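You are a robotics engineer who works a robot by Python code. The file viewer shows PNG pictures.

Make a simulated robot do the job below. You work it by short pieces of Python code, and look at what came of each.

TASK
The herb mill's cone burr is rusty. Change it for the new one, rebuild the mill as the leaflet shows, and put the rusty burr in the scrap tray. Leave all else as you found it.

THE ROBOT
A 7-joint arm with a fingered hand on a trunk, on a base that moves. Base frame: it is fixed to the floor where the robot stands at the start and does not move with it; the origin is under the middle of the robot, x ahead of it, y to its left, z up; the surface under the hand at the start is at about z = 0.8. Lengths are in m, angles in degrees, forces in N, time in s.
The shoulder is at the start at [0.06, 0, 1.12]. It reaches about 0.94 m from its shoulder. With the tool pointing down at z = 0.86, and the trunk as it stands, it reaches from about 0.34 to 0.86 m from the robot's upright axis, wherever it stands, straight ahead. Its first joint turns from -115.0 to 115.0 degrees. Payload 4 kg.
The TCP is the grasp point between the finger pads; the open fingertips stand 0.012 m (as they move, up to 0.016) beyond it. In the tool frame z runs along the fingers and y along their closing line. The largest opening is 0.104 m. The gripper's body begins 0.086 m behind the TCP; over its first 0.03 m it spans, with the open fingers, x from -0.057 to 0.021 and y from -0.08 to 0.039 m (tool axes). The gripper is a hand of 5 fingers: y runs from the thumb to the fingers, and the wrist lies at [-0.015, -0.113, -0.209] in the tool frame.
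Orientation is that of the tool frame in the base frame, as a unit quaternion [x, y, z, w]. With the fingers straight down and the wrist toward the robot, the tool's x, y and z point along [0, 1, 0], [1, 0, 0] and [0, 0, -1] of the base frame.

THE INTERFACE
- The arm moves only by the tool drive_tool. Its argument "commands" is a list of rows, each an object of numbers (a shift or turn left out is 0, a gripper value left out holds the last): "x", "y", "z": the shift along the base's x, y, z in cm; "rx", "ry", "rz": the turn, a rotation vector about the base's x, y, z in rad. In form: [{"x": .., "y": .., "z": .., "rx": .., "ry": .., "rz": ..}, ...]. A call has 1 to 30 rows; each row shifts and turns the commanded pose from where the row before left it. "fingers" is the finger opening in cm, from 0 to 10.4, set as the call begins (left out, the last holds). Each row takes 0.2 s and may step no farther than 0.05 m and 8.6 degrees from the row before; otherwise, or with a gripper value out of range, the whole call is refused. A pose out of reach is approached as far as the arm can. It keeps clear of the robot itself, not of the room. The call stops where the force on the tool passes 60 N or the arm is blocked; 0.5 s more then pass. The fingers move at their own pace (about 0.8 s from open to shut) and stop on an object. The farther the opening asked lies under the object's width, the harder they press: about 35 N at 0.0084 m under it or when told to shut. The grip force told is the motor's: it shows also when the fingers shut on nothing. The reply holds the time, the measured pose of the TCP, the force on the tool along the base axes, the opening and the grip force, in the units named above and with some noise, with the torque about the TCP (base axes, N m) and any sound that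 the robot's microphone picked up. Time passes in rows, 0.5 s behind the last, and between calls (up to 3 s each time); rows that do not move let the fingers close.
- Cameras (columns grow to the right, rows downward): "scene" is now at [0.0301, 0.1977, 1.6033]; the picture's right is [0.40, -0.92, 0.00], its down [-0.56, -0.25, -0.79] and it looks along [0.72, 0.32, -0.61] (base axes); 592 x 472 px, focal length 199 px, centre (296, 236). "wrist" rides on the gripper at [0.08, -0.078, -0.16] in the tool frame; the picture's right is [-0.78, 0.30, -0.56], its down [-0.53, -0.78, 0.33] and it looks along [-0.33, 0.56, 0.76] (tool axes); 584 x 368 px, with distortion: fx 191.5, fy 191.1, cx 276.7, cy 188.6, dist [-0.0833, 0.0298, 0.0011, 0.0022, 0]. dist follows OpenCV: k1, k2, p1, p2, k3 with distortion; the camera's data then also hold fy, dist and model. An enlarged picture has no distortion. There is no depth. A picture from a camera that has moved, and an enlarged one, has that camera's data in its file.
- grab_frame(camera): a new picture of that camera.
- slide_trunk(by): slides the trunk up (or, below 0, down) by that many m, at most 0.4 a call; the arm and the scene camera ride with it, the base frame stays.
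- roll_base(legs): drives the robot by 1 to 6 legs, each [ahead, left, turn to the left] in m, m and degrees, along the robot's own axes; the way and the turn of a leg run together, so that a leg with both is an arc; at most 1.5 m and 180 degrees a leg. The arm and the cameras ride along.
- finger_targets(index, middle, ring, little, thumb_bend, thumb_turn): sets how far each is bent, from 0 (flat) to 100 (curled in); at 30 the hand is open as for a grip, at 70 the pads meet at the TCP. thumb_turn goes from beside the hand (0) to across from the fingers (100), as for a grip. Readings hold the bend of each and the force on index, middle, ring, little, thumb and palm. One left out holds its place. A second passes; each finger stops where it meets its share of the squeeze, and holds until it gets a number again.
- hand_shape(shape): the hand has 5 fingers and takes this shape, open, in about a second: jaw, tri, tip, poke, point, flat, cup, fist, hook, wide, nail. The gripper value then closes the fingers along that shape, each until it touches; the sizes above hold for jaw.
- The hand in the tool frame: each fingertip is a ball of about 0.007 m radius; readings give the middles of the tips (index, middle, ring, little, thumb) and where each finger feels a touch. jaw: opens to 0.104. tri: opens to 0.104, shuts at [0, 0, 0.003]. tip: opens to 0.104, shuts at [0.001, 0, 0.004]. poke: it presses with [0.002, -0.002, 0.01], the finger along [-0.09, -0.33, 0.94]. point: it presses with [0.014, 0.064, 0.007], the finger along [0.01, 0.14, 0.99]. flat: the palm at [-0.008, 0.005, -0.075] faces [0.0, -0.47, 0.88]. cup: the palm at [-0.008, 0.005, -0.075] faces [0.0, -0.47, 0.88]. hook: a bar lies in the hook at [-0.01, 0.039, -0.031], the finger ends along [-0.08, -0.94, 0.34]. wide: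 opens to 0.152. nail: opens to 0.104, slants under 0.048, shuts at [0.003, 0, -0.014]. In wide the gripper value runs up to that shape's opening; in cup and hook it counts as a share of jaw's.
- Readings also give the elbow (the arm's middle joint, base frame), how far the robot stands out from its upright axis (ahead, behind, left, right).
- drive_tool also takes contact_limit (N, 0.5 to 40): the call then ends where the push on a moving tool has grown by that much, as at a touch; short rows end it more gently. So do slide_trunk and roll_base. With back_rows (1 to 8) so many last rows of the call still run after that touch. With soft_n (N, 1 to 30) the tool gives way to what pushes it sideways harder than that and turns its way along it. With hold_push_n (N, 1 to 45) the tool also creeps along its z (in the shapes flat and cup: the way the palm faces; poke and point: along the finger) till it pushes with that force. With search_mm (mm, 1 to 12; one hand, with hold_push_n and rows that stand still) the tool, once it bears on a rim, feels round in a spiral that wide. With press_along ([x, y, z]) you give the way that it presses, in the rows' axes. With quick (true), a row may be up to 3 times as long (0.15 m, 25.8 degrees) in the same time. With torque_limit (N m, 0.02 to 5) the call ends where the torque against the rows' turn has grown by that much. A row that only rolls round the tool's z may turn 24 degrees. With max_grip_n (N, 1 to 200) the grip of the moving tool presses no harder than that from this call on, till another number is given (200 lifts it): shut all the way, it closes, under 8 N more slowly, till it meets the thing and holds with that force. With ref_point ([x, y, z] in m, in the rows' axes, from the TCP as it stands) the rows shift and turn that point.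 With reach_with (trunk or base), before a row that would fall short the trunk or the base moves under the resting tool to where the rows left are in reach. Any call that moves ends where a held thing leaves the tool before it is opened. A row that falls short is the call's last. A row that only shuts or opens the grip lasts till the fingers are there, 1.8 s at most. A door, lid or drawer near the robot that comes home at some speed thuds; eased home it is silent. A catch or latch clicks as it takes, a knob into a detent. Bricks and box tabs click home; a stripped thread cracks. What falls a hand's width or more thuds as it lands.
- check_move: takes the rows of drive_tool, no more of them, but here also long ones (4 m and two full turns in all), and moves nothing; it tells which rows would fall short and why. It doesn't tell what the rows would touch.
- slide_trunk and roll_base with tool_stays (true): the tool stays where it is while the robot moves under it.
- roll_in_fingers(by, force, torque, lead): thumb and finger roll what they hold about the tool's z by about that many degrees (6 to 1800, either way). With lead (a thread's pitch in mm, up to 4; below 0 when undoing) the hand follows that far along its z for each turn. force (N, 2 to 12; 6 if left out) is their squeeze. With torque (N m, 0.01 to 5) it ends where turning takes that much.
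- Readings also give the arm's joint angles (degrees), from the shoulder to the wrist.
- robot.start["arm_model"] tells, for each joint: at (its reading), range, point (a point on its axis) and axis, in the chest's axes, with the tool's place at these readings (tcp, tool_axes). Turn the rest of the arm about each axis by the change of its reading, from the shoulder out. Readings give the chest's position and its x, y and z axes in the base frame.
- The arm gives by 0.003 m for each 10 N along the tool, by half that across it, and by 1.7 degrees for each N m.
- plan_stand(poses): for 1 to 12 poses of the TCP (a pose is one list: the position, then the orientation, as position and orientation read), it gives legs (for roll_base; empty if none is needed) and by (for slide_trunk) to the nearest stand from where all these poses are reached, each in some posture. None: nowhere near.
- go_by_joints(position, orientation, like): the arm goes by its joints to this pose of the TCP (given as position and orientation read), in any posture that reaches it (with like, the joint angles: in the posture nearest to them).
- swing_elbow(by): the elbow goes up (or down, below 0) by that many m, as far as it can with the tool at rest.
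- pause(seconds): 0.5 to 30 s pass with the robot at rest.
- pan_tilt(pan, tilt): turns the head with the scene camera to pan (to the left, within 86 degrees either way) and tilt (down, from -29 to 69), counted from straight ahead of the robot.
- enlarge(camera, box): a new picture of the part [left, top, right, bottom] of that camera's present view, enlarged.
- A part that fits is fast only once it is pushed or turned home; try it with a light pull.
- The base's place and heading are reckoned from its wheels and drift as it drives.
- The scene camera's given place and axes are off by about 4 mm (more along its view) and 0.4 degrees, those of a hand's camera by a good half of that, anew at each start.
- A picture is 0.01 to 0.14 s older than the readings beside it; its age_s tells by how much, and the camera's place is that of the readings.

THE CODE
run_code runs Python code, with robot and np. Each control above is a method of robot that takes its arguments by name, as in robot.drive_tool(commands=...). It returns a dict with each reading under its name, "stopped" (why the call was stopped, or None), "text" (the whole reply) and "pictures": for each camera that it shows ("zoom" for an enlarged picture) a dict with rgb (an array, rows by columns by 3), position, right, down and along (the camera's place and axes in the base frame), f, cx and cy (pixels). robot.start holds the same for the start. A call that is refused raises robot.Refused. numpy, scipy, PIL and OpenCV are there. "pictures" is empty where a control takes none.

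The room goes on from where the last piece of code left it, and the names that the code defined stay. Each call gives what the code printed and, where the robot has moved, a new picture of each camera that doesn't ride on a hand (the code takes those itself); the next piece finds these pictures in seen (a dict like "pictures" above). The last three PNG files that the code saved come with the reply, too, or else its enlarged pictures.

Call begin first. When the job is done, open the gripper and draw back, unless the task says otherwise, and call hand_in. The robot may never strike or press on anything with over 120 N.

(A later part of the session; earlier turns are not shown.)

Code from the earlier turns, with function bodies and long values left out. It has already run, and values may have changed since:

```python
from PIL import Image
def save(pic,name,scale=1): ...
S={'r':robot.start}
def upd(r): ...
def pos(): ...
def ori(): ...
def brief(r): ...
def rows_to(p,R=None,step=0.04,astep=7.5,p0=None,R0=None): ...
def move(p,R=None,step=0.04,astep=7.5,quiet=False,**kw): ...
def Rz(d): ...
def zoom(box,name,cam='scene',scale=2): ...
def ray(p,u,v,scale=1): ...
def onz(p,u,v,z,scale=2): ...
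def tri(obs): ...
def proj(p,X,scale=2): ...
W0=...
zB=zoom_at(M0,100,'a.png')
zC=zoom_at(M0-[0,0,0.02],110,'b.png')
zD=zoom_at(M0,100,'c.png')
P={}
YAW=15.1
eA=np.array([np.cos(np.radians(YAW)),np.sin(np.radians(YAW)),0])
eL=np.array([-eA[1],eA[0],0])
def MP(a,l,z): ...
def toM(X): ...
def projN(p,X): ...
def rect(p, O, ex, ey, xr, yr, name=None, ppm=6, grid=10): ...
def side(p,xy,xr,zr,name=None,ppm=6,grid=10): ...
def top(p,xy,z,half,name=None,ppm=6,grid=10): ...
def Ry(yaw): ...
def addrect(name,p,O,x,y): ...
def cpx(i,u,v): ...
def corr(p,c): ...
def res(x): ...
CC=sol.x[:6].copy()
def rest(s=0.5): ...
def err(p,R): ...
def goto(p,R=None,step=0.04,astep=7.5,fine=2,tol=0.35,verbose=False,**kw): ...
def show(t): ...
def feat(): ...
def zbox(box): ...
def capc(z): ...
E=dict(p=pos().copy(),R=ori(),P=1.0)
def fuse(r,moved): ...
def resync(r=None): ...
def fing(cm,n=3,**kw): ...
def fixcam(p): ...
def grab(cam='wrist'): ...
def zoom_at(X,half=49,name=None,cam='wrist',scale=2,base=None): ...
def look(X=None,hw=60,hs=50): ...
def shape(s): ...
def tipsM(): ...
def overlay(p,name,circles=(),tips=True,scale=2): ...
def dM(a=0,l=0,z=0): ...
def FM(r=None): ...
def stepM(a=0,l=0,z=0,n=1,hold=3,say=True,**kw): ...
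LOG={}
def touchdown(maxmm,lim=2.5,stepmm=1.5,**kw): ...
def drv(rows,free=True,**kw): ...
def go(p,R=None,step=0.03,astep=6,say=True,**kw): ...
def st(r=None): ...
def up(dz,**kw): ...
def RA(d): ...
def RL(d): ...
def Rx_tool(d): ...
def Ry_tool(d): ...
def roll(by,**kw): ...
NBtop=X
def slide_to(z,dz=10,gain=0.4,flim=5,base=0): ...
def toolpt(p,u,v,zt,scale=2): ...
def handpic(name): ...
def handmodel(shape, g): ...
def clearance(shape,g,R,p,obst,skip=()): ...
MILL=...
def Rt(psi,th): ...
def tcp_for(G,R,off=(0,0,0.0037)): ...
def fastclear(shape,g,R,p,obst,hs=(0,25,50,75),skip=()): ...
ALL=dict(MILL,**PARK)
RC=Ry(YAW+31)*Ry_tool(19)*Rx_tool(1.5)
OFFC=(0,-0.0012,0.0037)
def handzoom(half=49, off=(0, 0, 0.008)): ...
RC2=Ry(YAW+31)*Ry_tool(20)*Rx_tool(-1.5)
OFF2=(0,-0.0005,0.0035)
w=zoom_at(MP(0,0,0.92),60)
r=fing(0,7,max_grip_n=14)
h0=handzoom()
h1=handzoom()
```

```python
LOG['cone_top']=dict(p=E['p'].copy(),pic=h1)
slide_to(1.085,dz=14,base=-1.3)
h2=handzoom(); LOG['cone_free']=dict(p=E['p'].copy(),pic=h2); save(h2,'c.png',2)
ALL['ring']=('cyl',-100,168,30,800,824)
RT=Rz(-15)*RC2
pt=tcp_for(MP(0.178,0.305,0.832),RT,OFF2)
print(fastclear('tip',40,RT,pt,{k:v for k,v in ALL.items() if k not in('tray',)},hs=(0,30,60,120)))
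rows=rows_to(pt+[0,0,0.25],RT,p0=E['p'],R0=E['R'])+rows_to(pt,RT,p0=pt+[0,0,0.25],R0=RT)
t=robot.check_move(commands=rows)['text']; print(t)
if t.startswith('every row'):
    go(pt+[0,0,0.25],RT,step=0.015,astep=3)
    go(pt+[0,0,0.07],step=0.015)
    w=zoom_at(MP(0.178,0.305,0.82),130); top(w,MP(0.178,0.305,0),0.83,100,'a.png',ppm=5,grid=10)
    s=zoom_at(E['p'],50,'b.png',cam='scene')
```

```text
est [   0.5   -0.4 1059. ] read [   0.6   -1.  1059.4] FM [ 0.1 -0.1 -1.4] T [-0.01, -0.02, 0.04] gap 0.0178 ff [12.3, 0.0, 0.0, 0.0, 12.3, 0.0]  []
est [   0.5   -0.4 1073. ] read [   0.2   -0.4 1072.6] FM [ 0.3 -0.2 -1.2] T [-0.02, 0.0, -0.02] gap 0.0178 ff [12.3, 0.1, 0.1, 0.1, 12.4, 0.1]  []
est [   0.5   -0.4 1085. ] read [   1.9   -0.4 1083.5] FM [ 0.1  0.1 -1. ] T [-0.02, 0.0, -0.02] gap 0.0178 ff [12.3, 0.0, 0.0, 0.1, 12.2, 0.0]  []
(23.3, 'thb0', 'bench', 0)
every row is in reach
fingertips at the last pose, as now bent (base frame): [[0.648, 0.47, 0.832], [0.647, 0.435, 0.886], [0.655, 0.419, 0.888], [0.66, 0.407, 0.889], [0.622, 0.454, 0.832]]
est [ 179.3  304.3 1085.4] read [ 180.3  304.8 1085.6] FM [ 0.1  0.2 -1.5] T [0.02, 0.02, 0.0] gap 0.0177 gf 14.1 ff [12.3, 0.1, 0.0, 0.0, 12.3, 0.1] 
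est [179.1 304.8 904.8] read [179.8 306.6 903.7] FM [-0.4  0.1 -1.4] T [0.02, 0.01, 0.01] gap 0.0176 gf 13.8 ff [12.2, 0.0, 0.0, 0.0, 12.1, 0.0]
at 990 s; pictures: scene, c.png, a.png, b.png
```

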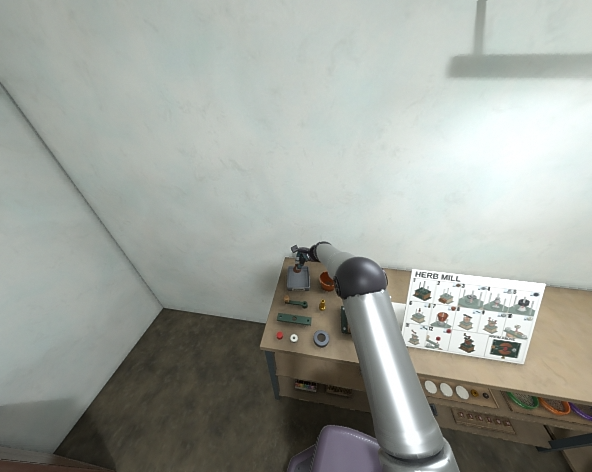

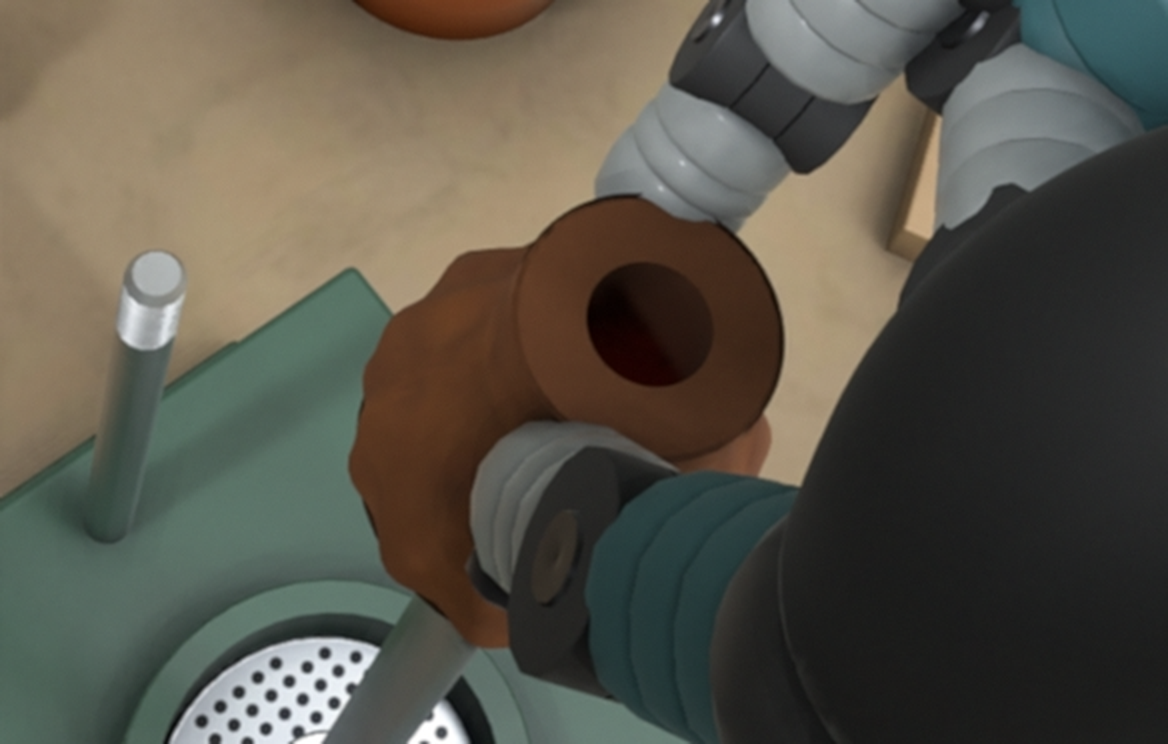

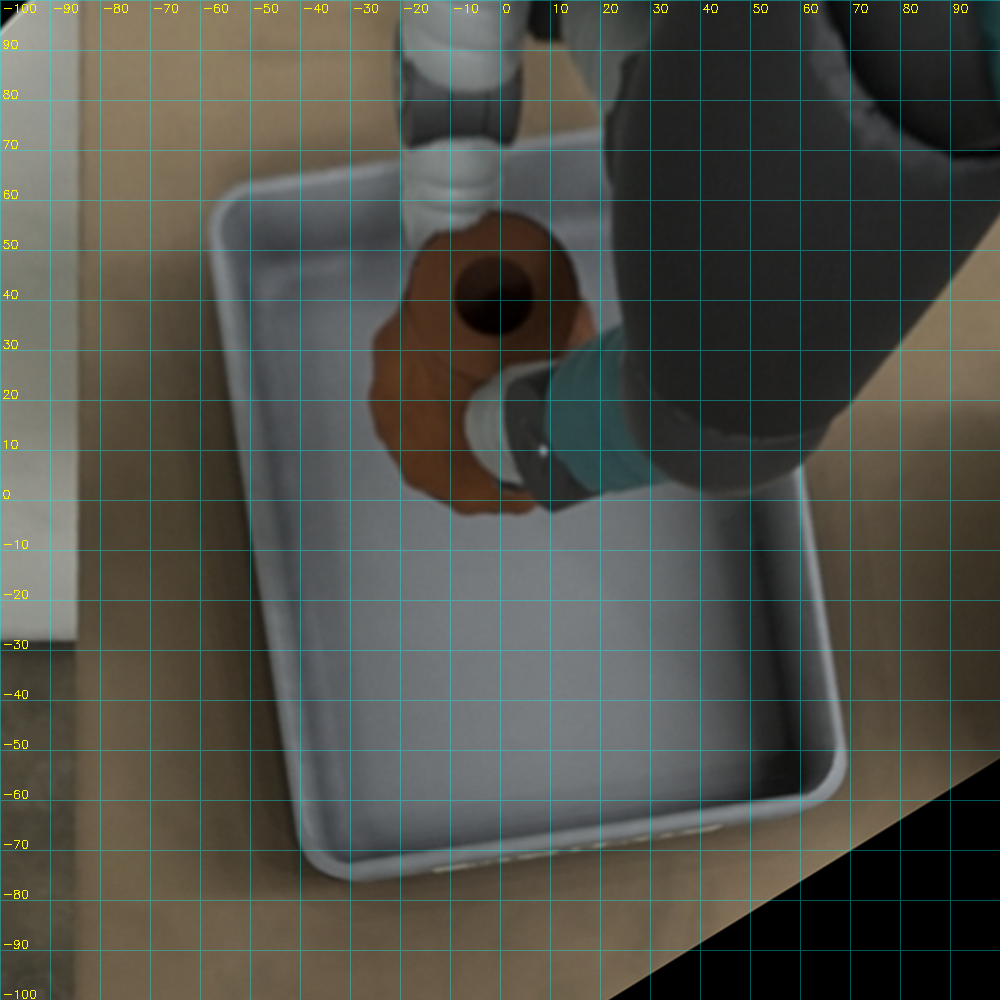

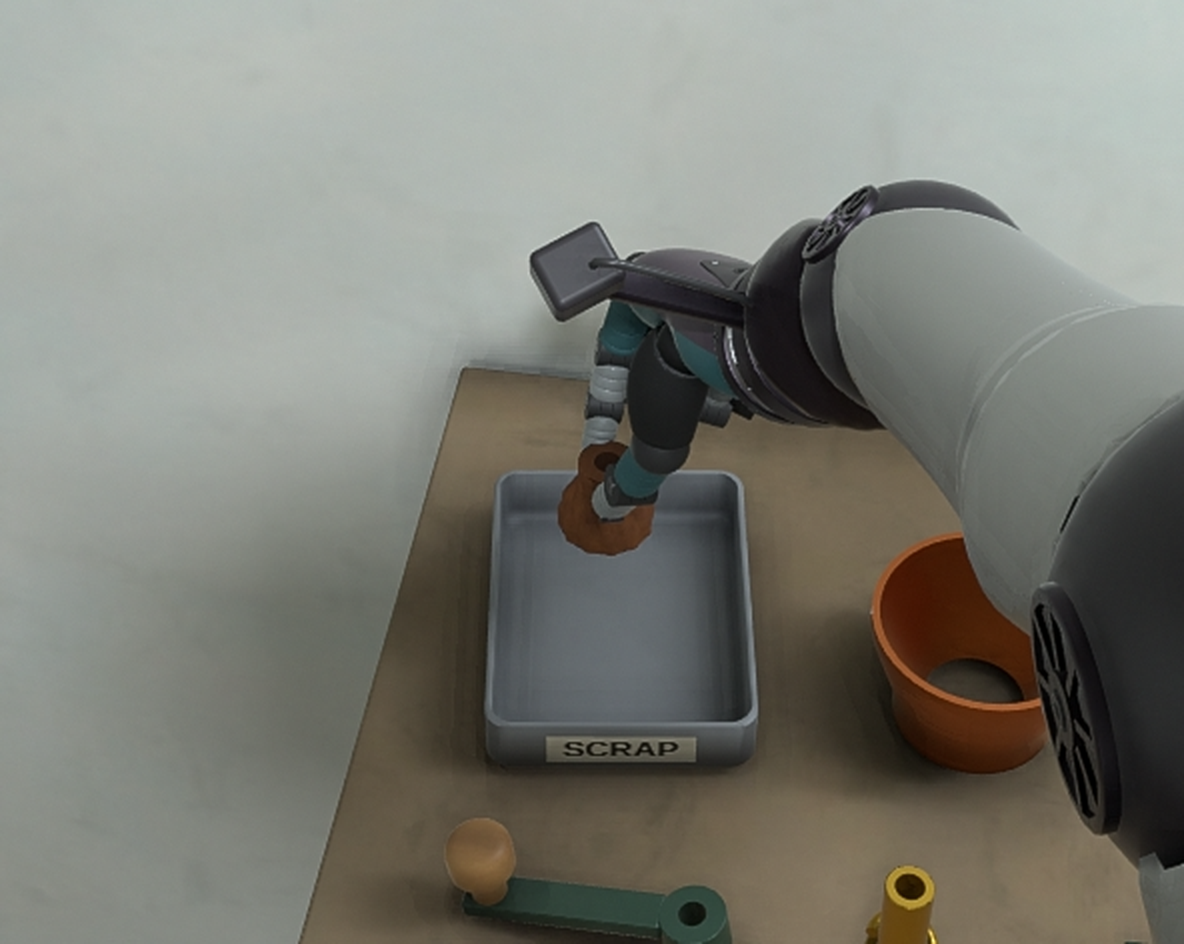

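```python
go(pt+[0,0,0.016],step=0.008,contact_limit=3)
r=touchdown(27,lim=3); rest(); st()
fing(0,3,max_grip_n=4); fing(3.8,4); st()
up(0.02,step=0.005,say=False); up(0.06,step=0.02)
w=zoom_at(MP(0.178,0.305,0.82),110,'a.png')
go(E['p']*[1,1,0]+[0,0,1.09],say=False)
X,e=tri([(corr(zD,CC),862,18,2),(corr(W0,CC),622,219,2)]); print('leaflet top left',toM(X)*1000,e)
X,e=tri([(corr(zD,CC),523,222,2),(corr(zB,CC),1128,230,2),(corr(zC,CC),666,624,2)]); print('leaflet foot back left',toM(X)*1000,e, toM(P['leafFL'])*1000)
```

```text
est [179.  304.2 851.5] read [179.7 305.  852.2] FM [ 0.1 -0.3 -1.6] T [0.0, 0.01, 0.03] gap 0.0176 gf 14.2 ff [12.1, 0.0, 0.0, 0.1, 12.2, 0.0] 
est [179.  304.2 836.8] read [180.  305.  836.8] FM [0.4 0.7 0. ] T [0.02, 0.01, -0.01] gap 0.0185 gf 13.8 ff [13.4, 0.0, 0.0, 0.0, 13.0, 0.0] ['stopped in row 14: the force on the tool changed by as much as was asked; the commanded pose now lies on the r']
est [179.  304.2 836.8] read [180.2 304.6 836.7] FM [-0.1  0.2 -0.7] T [0.0, -0.02, 0.0] gap 0.0185 gf 14.0 ff [12.9, 0.1, 0.0, 0.1, 13.3, 0.0] 
est [179.  304.2 836.8] read [178.6 303.3 834.5] FM [-0.2 -0.   0.2] T [0.0, -0.04, 0.01] gap 0.0392 gf 0.0 ff [0.0, 0.0, 0.0, 0.0, 0.0, 0.0] 
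est [179.7 304.3 916.3] read [181.5 304.1 916. ] FM [-0.3 -0.3 -0. ] T [0.02, -0.02, -0.01] gap 0.0392 gf 0.0 ff [0.1, 0.0, 0.0, 0.1, 0.0, 0.0] 
leaflet top left [  76.3188 -126.8842 1065.8594] [0.0, 0.0]
leaflet foot back left [ 116.8854 -128.1499  802.0945] [0.001, 0.0006, 0.0008] [ -74.0845 -125.455   807.1227]
at 1004 s; pictures: scene, a.png
```

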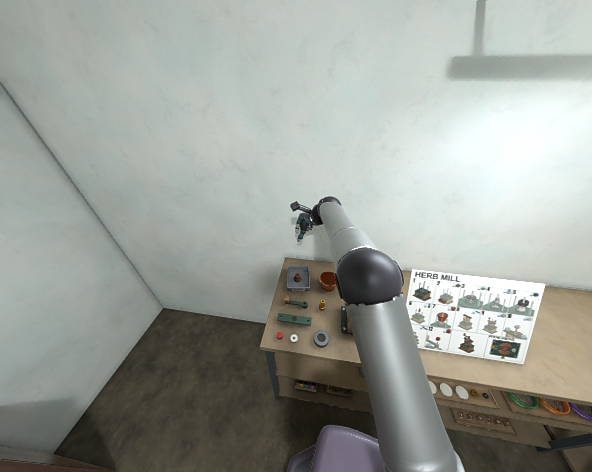

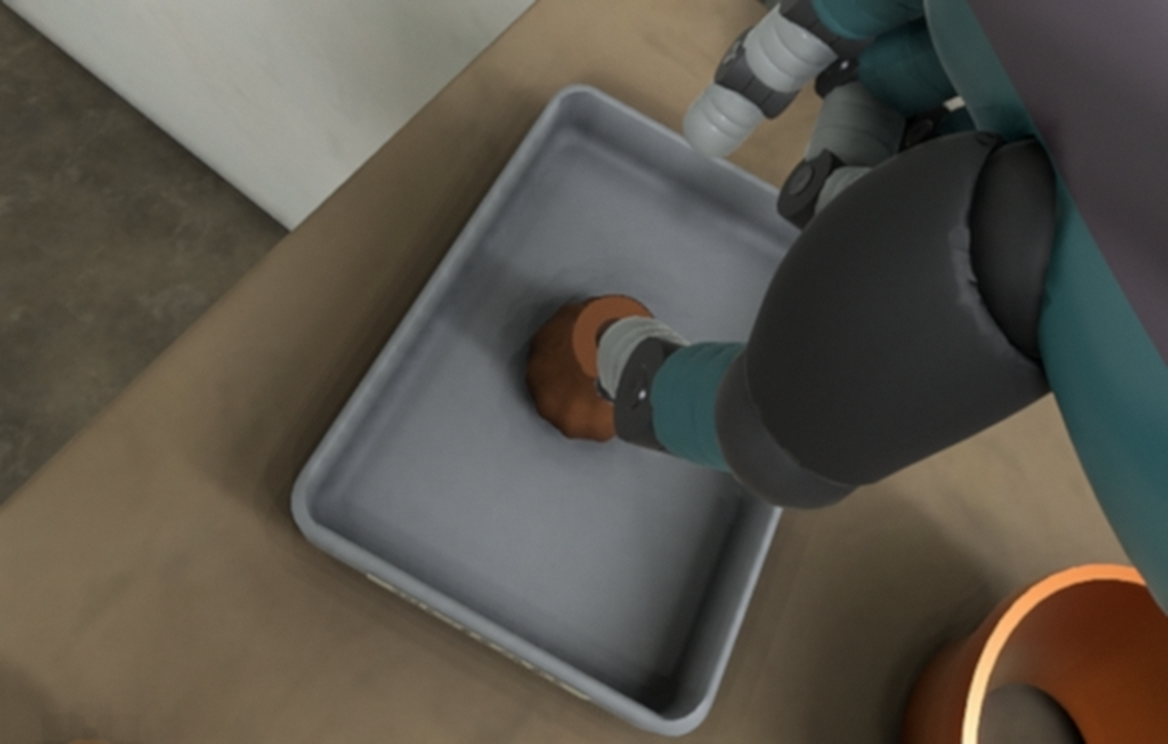

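```python
ALL['leaf']=('box',(-76,-600,800),(118,-125,1067))
ALL['wall']=('box',(327,-900,700),(500,900,2000))
for dy in [-30,-40,-50,-60,-70]:
    R=Rz(dy)*RC2; p=tcp_for(NBtop-[0,0,0.006],R,OFF2)
    wr=toM(p+R.apply([-0.015,-0.113,-0.209]))*1000
    print(dy,fastclear('tip',40,R,p,{k:v for k,v in ALL.items() if k!='bench'},hs=(0,30,60,120,200)),wr.round(0))
RN=Rz(-55)*RC2
pn=tcp_for(NBtop-[0,0,0.006],RN,OFF2)
rows=rows_to(pn+[0,0,0.25],RN,p0=E['p'],R0=E['R'])+rows_to(pn,RN,p0=pn+[0,0,0.25],R0=RN)
t=robot.check_move(commands=rows)['text']; print(t)
go(pn+[0,0,0.25],RN,say=False); go(pn+[0,0,0.12],step=0.02); print(S['r']['joint angles'],S['r']['elbow'],toM(S['r']['elbow']))
go(pn+[0,0,0.05],step=0.01,contact_limit=4)
rest(); w=zoom_at(NBtop,49); top(w,NBtop,NBtop[2],25,'a.png',ppm=16,grid=5); s=zoom_at(E['p'],70,'b.png',cam='scene')
```

```text
-30 (4.6, 'wrist', 'leaf', 30) [ 129.  -80. 1035.]
-40 (24.9, 'wrist', 'leaf', 30) [ 115.  -58. 1035.]
-50 (38.3, 'idx2', 'wall', 200) [ 106.  -35. 1035.]
-60 (42.5, 'idx2', 'wall', 0) [ 101.  -10. 1035.]
-70 (47.6, 'idx2', 'wall', 0) [ 100.   16. 1035.]
every row is in reach
fingertips at the last pose, as now bent (base frame): [[0.804, 0.19, 0.843], [0.77, 0.169, 0.888], [0.762, 0.152, 0.889], [0.759, 0.138, 0.891], [0.751, 0.197, 0.843]]
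est [245.1   6.8 966.4] read [244.8   6.8 965.1] FM [ 0.2 -0.3 -0.2] T [-0.03, -0.01, 0.01] gap 0.0392 gf 0.1 ff [0.0, 0.0, 0.0, 0.0, 0.0, 0.0] 
[-24.8, 56.6, -25.5, 64.5, 50.8, 23.9, -5.7] [0.326, 0.1221, 1.3154] [-0.2095  0.0574  1.3154]
est [245.2   7.  897. ] read [245.1   7.4 897. ] FM [ 1.2 -0.8  0.7] T [0.01, 0.02, -0.02] gap 0.0392 gf 0.1 ff [0.0, 0.0, 0.0, 0.0, 0.0, 0.1]
at 1013 s; pictures: scene, a.png, b.png
```

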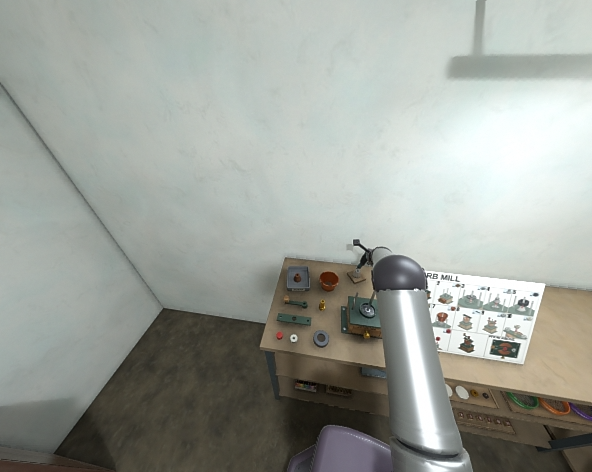

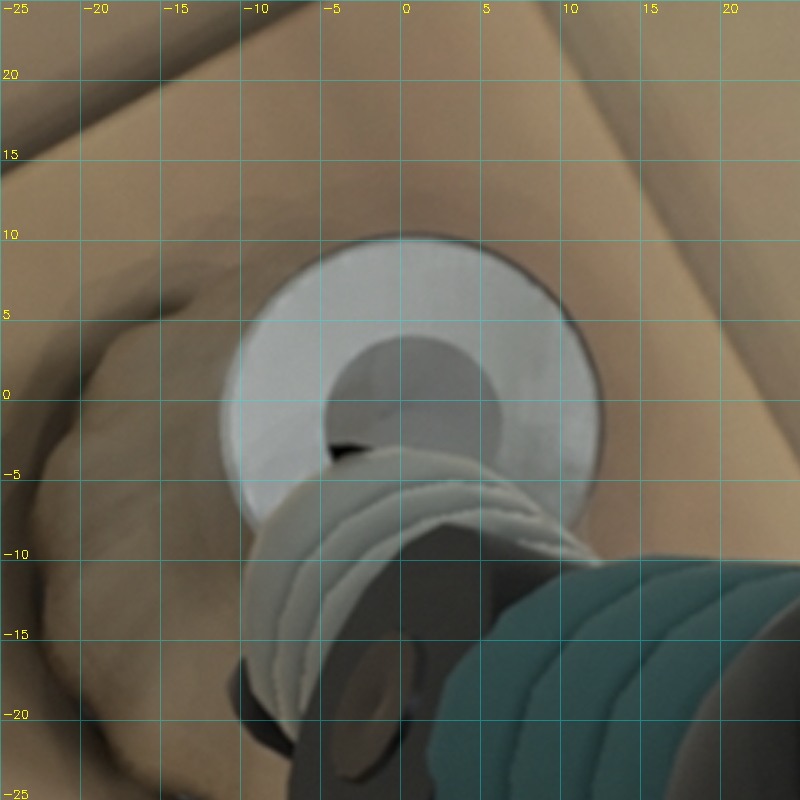

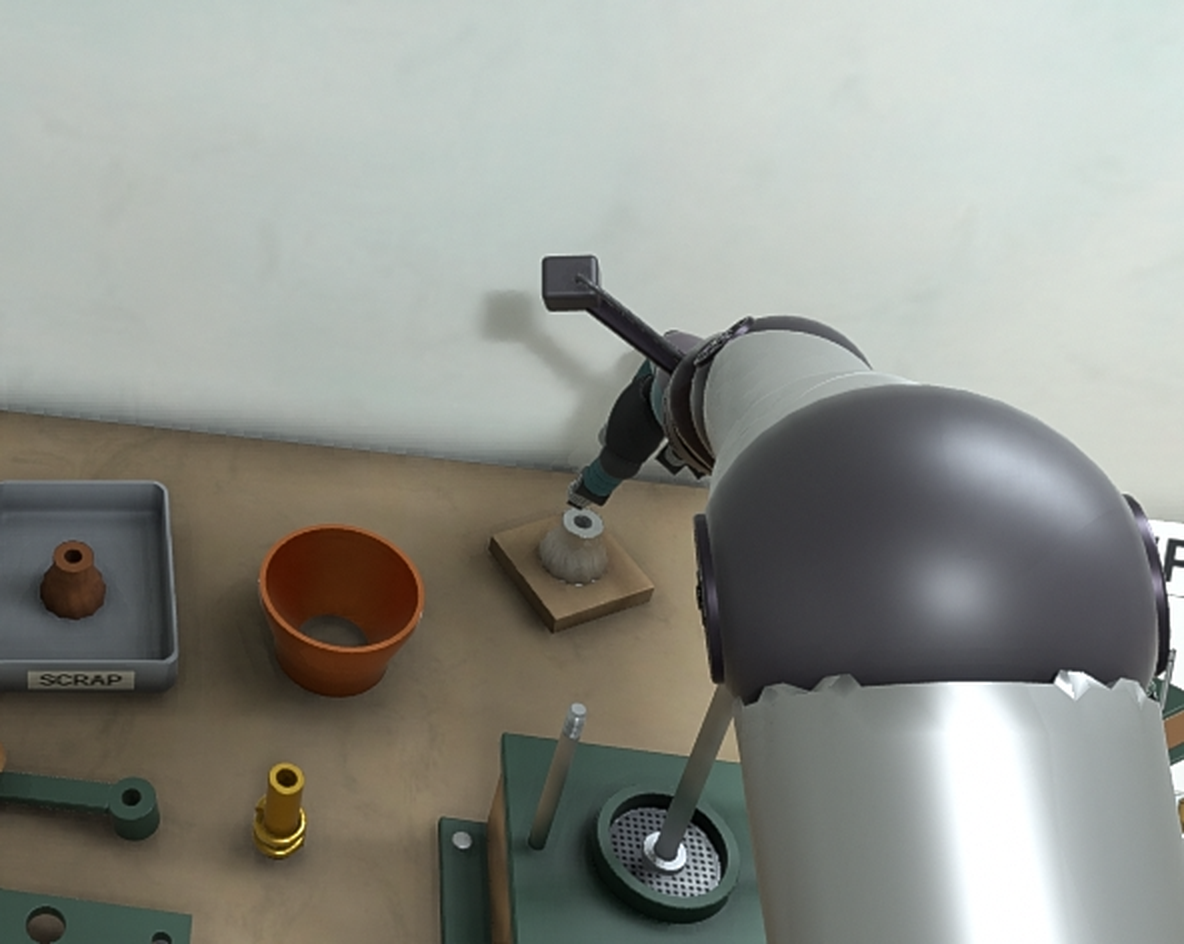

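```python
NBtop=NBtop-0.0013*eA-0.0008*eL
pn=tcp_for(NBtop-[0,0,0.006],RN,OFF2)
go(pn+[0,0,0.02],step=0.006,contact_limit=3,say=False)
r=go(pn,step=0.004,contact_limit=3); rest(); st(); print(tipsM(),S['r']['elbow'])
h=handzoom(); overlay(h,'a.png',[(NBtop,0.012),(NBtop,0.0055)])
top(h,NBtop,NBtop[2],25,'b.png',ppm=16,grid=5)
print(toM(h['tcp'])*1000)
```

```text
est [244.1   6.2 846.9] read [244.9   6.8 846.8] FM [0.8 0.2 0.2] T [-0.01, 0.02, 0.01] gap 0.0392 gf 0.1 ff [0.1, 0.0, 0.0, 0.1, 0.1, 0.0] 
est [244.1   6.2 846.9] read [244.9   6.7 846.7] FM [-0.  -0.3 -0.2] T [0.01, 0.0, -0.02] gap 0.0392 gf 0.1 ff [0.0, 0.0, 0.1, 0.0, 0.0, 0.1] 
[[268.5, -2.6, 844.3], [230.3, -14.8, 889.0], [218.7, -29.0, 890.3], [212.6, -41.1, 892.3], [219.4, 18.2, 843.8]] [0.3652, 0.1015, 1.2574]
[244.228    6.4389 847.0113]
at 1017 s; pictures: scene, a.png, b.png
```

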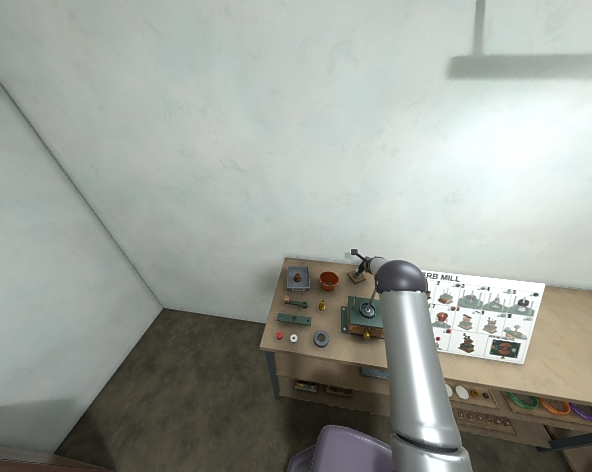

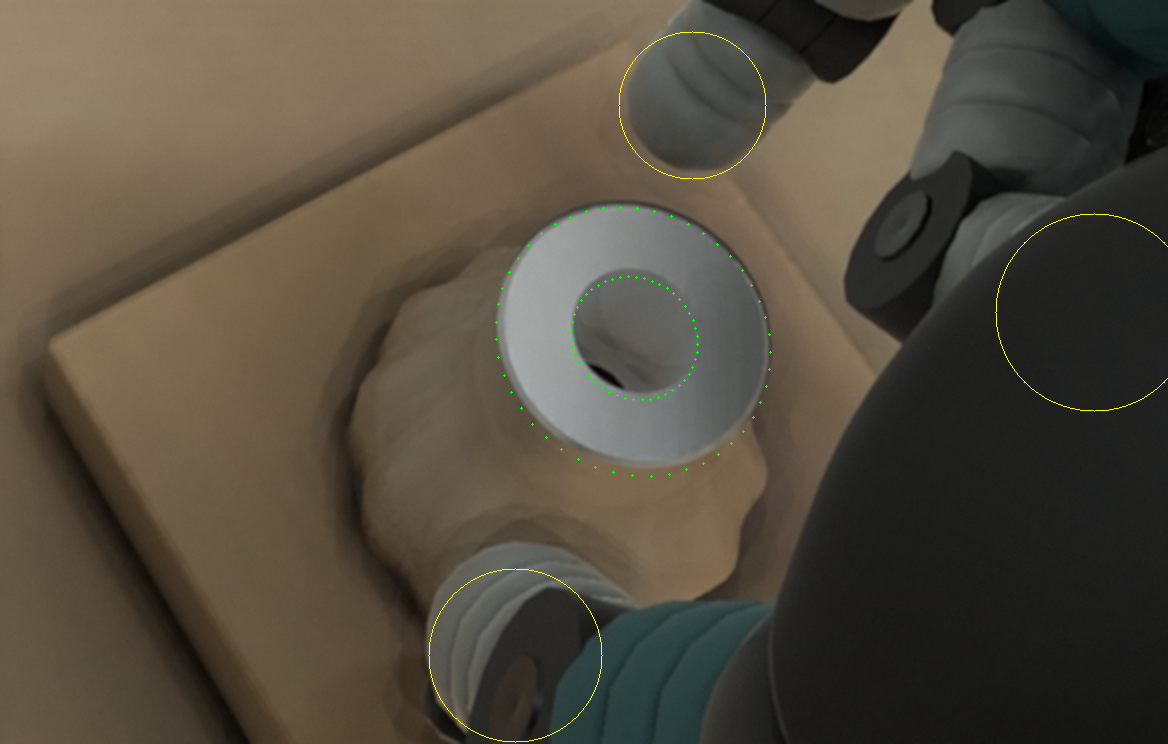

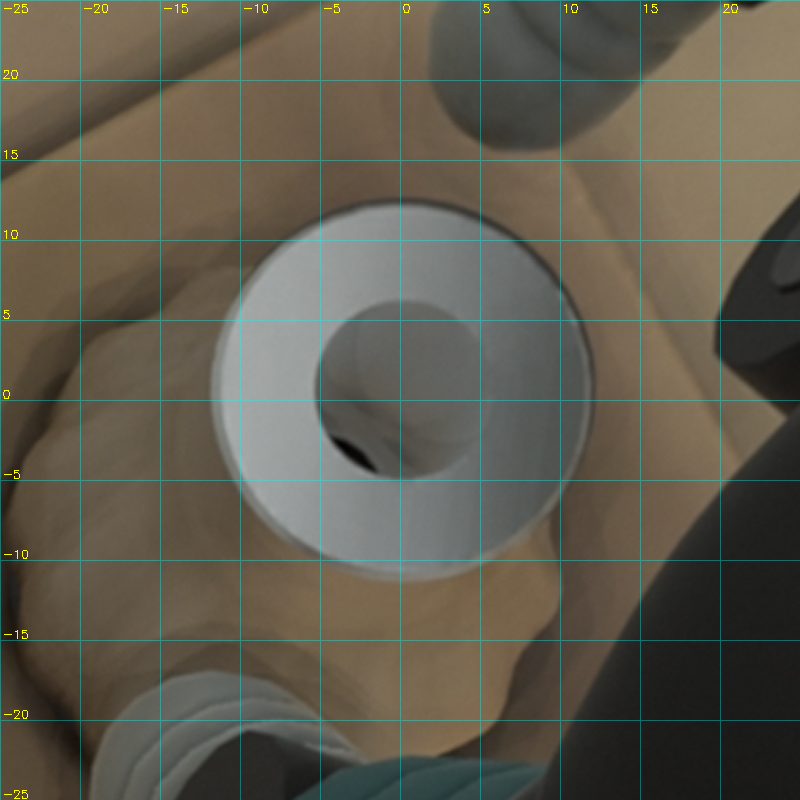

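```python
def relpt(p,u,v,dz,scale=2):
    # point seen at (u,v), at height dz (m) above the TCP, relative to the TCP in tool-yaw-free world axes -> returned in tool axes (mm)
    o,d=ray(p,u,v,scale); X=o+d*(p['tcp'][2]+dz-o[2])/d[2]; return p['Rtool'].inv().apply(X-p['tcp'])*1000
print(relpt(LOG['cone_take']['pic'],646,327,0.003),relpt(LOG['cone_free']['pic'],650,324,0.003),relpt(h,636,331,0.003))
stepM(z=-0.4,a=0.3)
r=fing(0,7,max_grip_n=14); st(); print(tipsM(),r.get('touch'))
h0=handzoom(); save(h0,'c.png',2)
for dz in [1,2,4,8,12]: stepM(z=dz,n=2)
h1=handzoom(); save(h1,'a.png',2); s=zoom_at(E['p'],50,'b.png',cam='scene')
```

```text
[ 1.2843  1.1241 -2.6977] [ 0.9014  1.0098 -2.8379] [ 1.7874 -0.0838 -2.5415]
est [244.4   6.2 846.5] read [245.3   7.1 846.1] FM [-0.   0.2 -0.1] T [0.03, -0.01, -0.02] gap 0.0392 ff [0.0, 0.0, 0.0, 0.0, 0.0, 0.0]  []
est [244.4   6.2 846.5] read [245.3   7.  845.8] FM [ 0.   0.1 -0. ] T [0.04, 0.01, -0.03] gap 0.016 gf 14.1 ff [13.2, 0.0, 0.1, 0.0, 13.2, 0.1] 
[[259.2, 2.0, 843.4], [229.0, -16.2, 897.7], [218.2, -31.8, 899.0], [212.7, -42.8, 899.6], [228.9, 14.0, 843.3]] [[0.0014, 0.0108, 0.0036], None, None, None, [-0.0014, -0.0123, 0.0032]]
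est [244.4   6.2 847.5] read [243.3   6.4 847.5] FM [ 0.2  0.1 -0.1] T [0.0, 0.01, 0.01] gap 0.016 ff [12.9, 0.0, 0.0, 0.0, 12.7, 0.1]  []
est [244.4   6.2 849.5] read [243.1   6.1 849.5] FM [ 0.2 -0.2 -1.2] T [0.01, -0.02, 0.0] gap 0.016 ff [12.6, 0.0, 0.0, 0.1, 12.5, 0.0]  []
est [244.4   6.2 853.5] read [244.9   5.8 853.7] FM [-0.2  0.  -1.4] T [-0.03, -0.02, -0.01] gap 0.0156 ff [12.7, 0.0, 0.0, 0.0, 12.7, 0.1]  []
est [244.4   6.2 861.5] read [243.7   5.4 862.1] FM [-0.   0.  -1.5] T [-0.01, -0.05, 0.0] gap 0.0156 ff [12.7, 0.0, 0.1, 0.0, 12.6, 0.0]  []
est [244.4   6.2 873.5] read [242.7   5.2 874.5] FM [ 0.1 -0.  -1.2] T [0.01, 0.0, -0.01] gap 0.0158 ff [12.7, 0.1, 0.0, 0.0, 12.6, 0.1]  []
at 1027 s; pictures: scene, c.png, a.png, b.png
```

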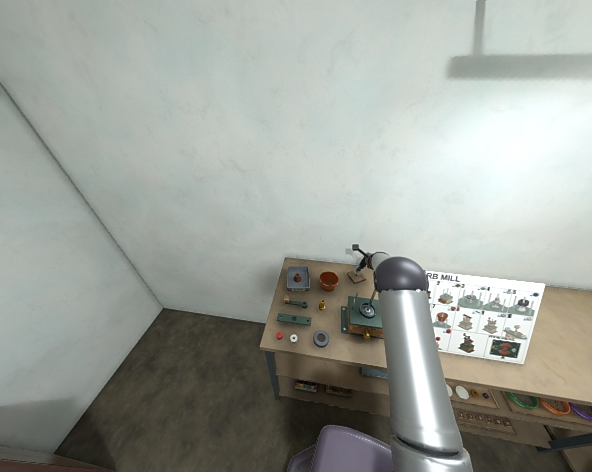

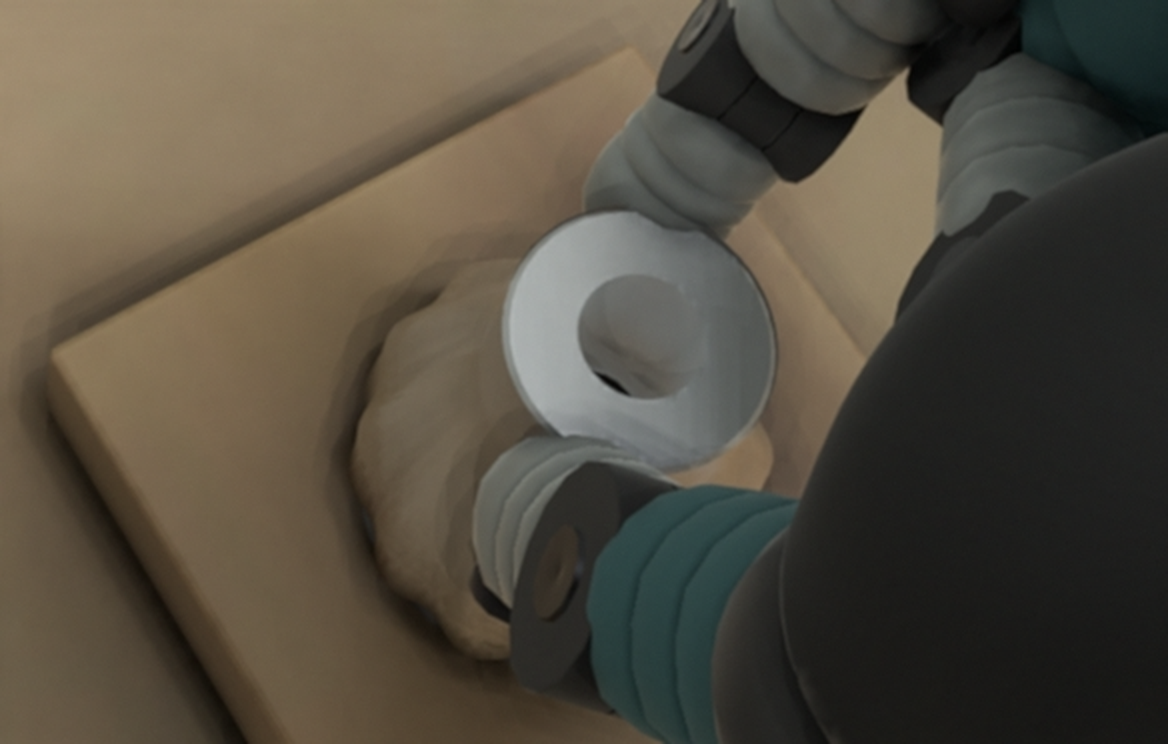

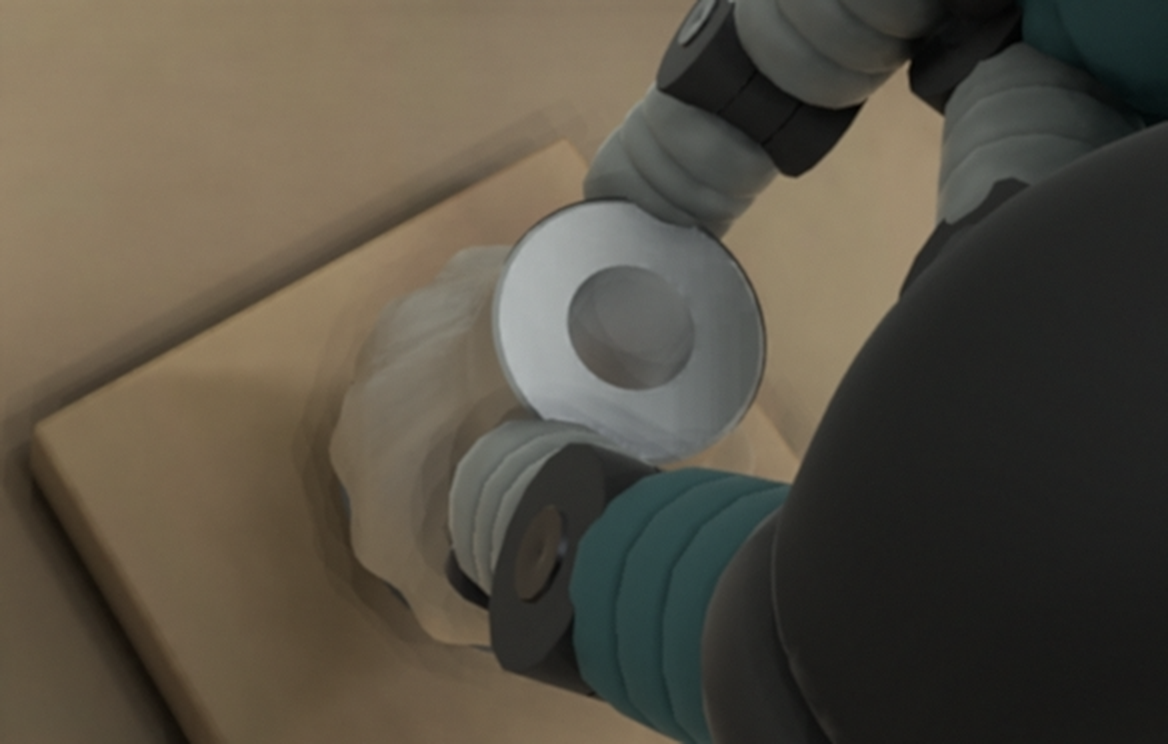

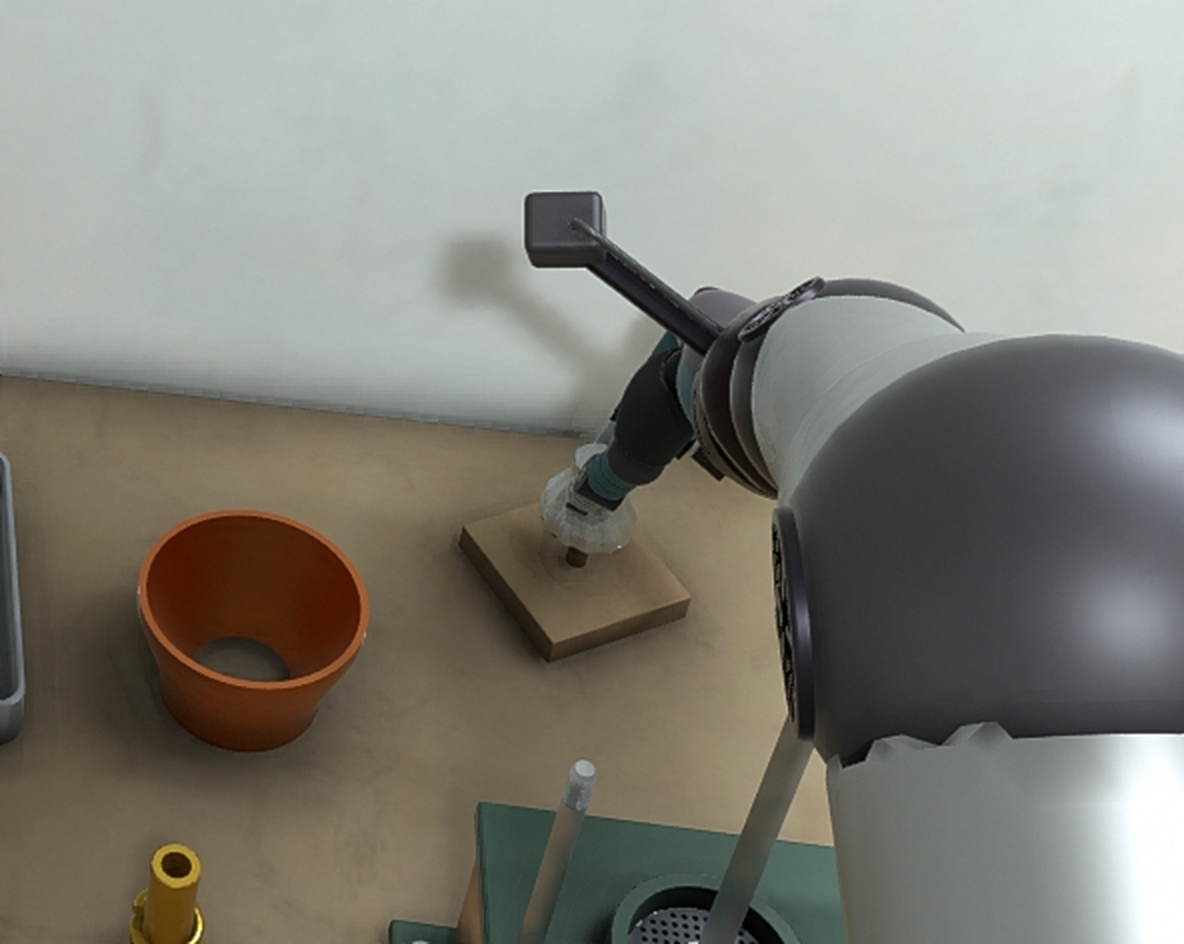

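```python
def crop(p,box=(300,170,860,700),scale=2):
    im=np.array(Image.fromarray(p['rgb']).resize((p['rgb'].shape[1]*scale,p['rgb'].shape[0]*scale),Image.LANCZOS))
    return im[box[1]:box[3],box[0]:box[2]]
b=grab(); u,v=proj(b,b['tcp']+b['Rtool'].apply((0,0,0.008)),1)
HB=[int(round(u-49)),int(round(v-30.9)),int(round(u+49)),int(round(v+30.9))]
def handzoom(): return fixcam(robot.enlarge(camera='wrist',box=HB)['pictures']['zoom'])
hs=[handzoom()]
for i in range(2):
    r=rest(3); hs.append(handzoom()); print(r['finger forces'],np.array(r['fingertips'])[[0,4]].tolist(),r['touch'])
Image.fromarray(np.hstack([crop(x) for x in hs])).save('a.png')
```

```text
[13.2, 0.0, 0.0, 0.1, 13.1, 0.1] [[0.001, 0.0151, 0.0041], [0.001, -0.0168, 0.0026]] [[0.0019, 0.0107, 0.0035], None, None, None, [-0.0003, -0.012, 0.003]]
[13.0, 0.0, 0.0, 0.1, 13.1, 0.0] [[0.001, 0.0151, 0.0041], [0.001, -0.0168, 0.0026]] [[0.0022, 0.011, 0.0036], None, None, None, [-0.0001, -0.0117, 0.0029]]
at 1033 s; pictures: scene, a.png
```

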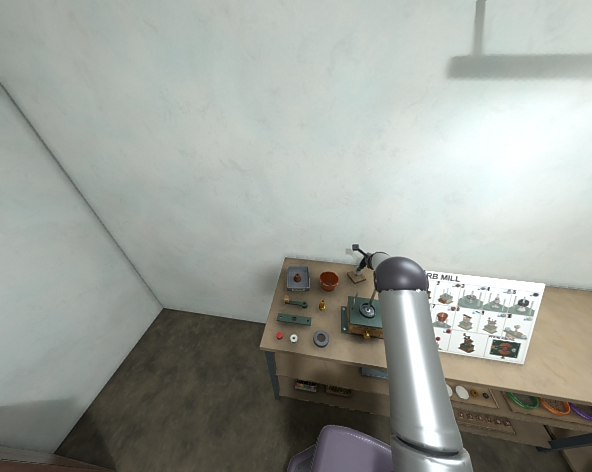

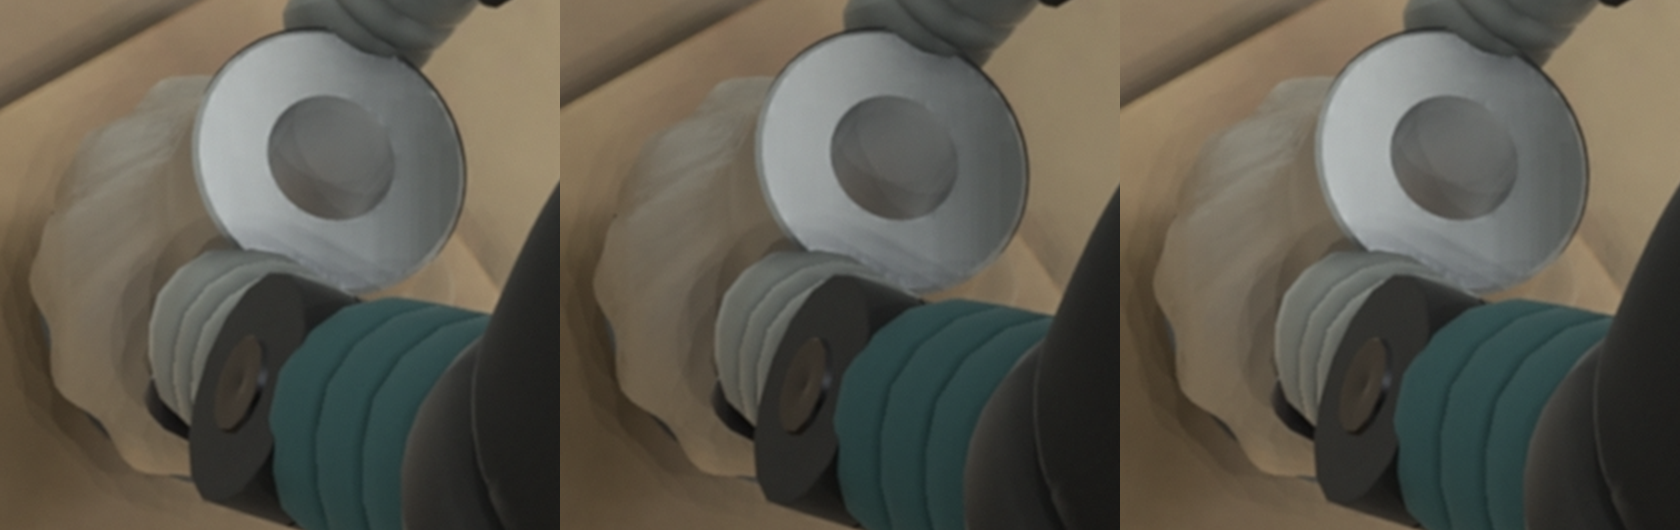

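```python
go(E['p']*[1,1,0]+[0,0,1.11],step=0.015,say=False)
pf=LOG['cone_free']['p'].copy()
go(pf+[0,0,0.025],RC2,step=0.015,astep=3,say=False)
go(pf+[0,0,0.01],step=0.005,say=False)
go(pf,step=0.005); rest()
hN=handzoom(); hO=LOG['cone_free']['pic']
def relrect(p,dz,half=30,ppm=12):
    return top(p,p['tcp'],p['tcp'][2]+dz,half,ppm=ppm,grid=5)
Image.fromarray(np.vstack([np.hstack([relrect(x,dz,half=28,ppm=11) for x in (hO,hN)]) for dz in (0.003,-0.027)])).save('a.png')
save(hN,'b.png',2)
s=zoom_at(MP(0,0,1.05),50,'c.png',cam='scene')
```

```text
est [   0.6   -0.2 1085. ] read [   0.7    0.3 1085. ] FM [ 0.  -0.2 -1.5] T [0.04, -0.01, 0.02] gap 0.0158 gf 14.6 ff [13.2, 0.0, 0.0, 0.1, 13.1, 0.1]
at 1045 s; pictures: scene, a.png, b.png, c.png
```

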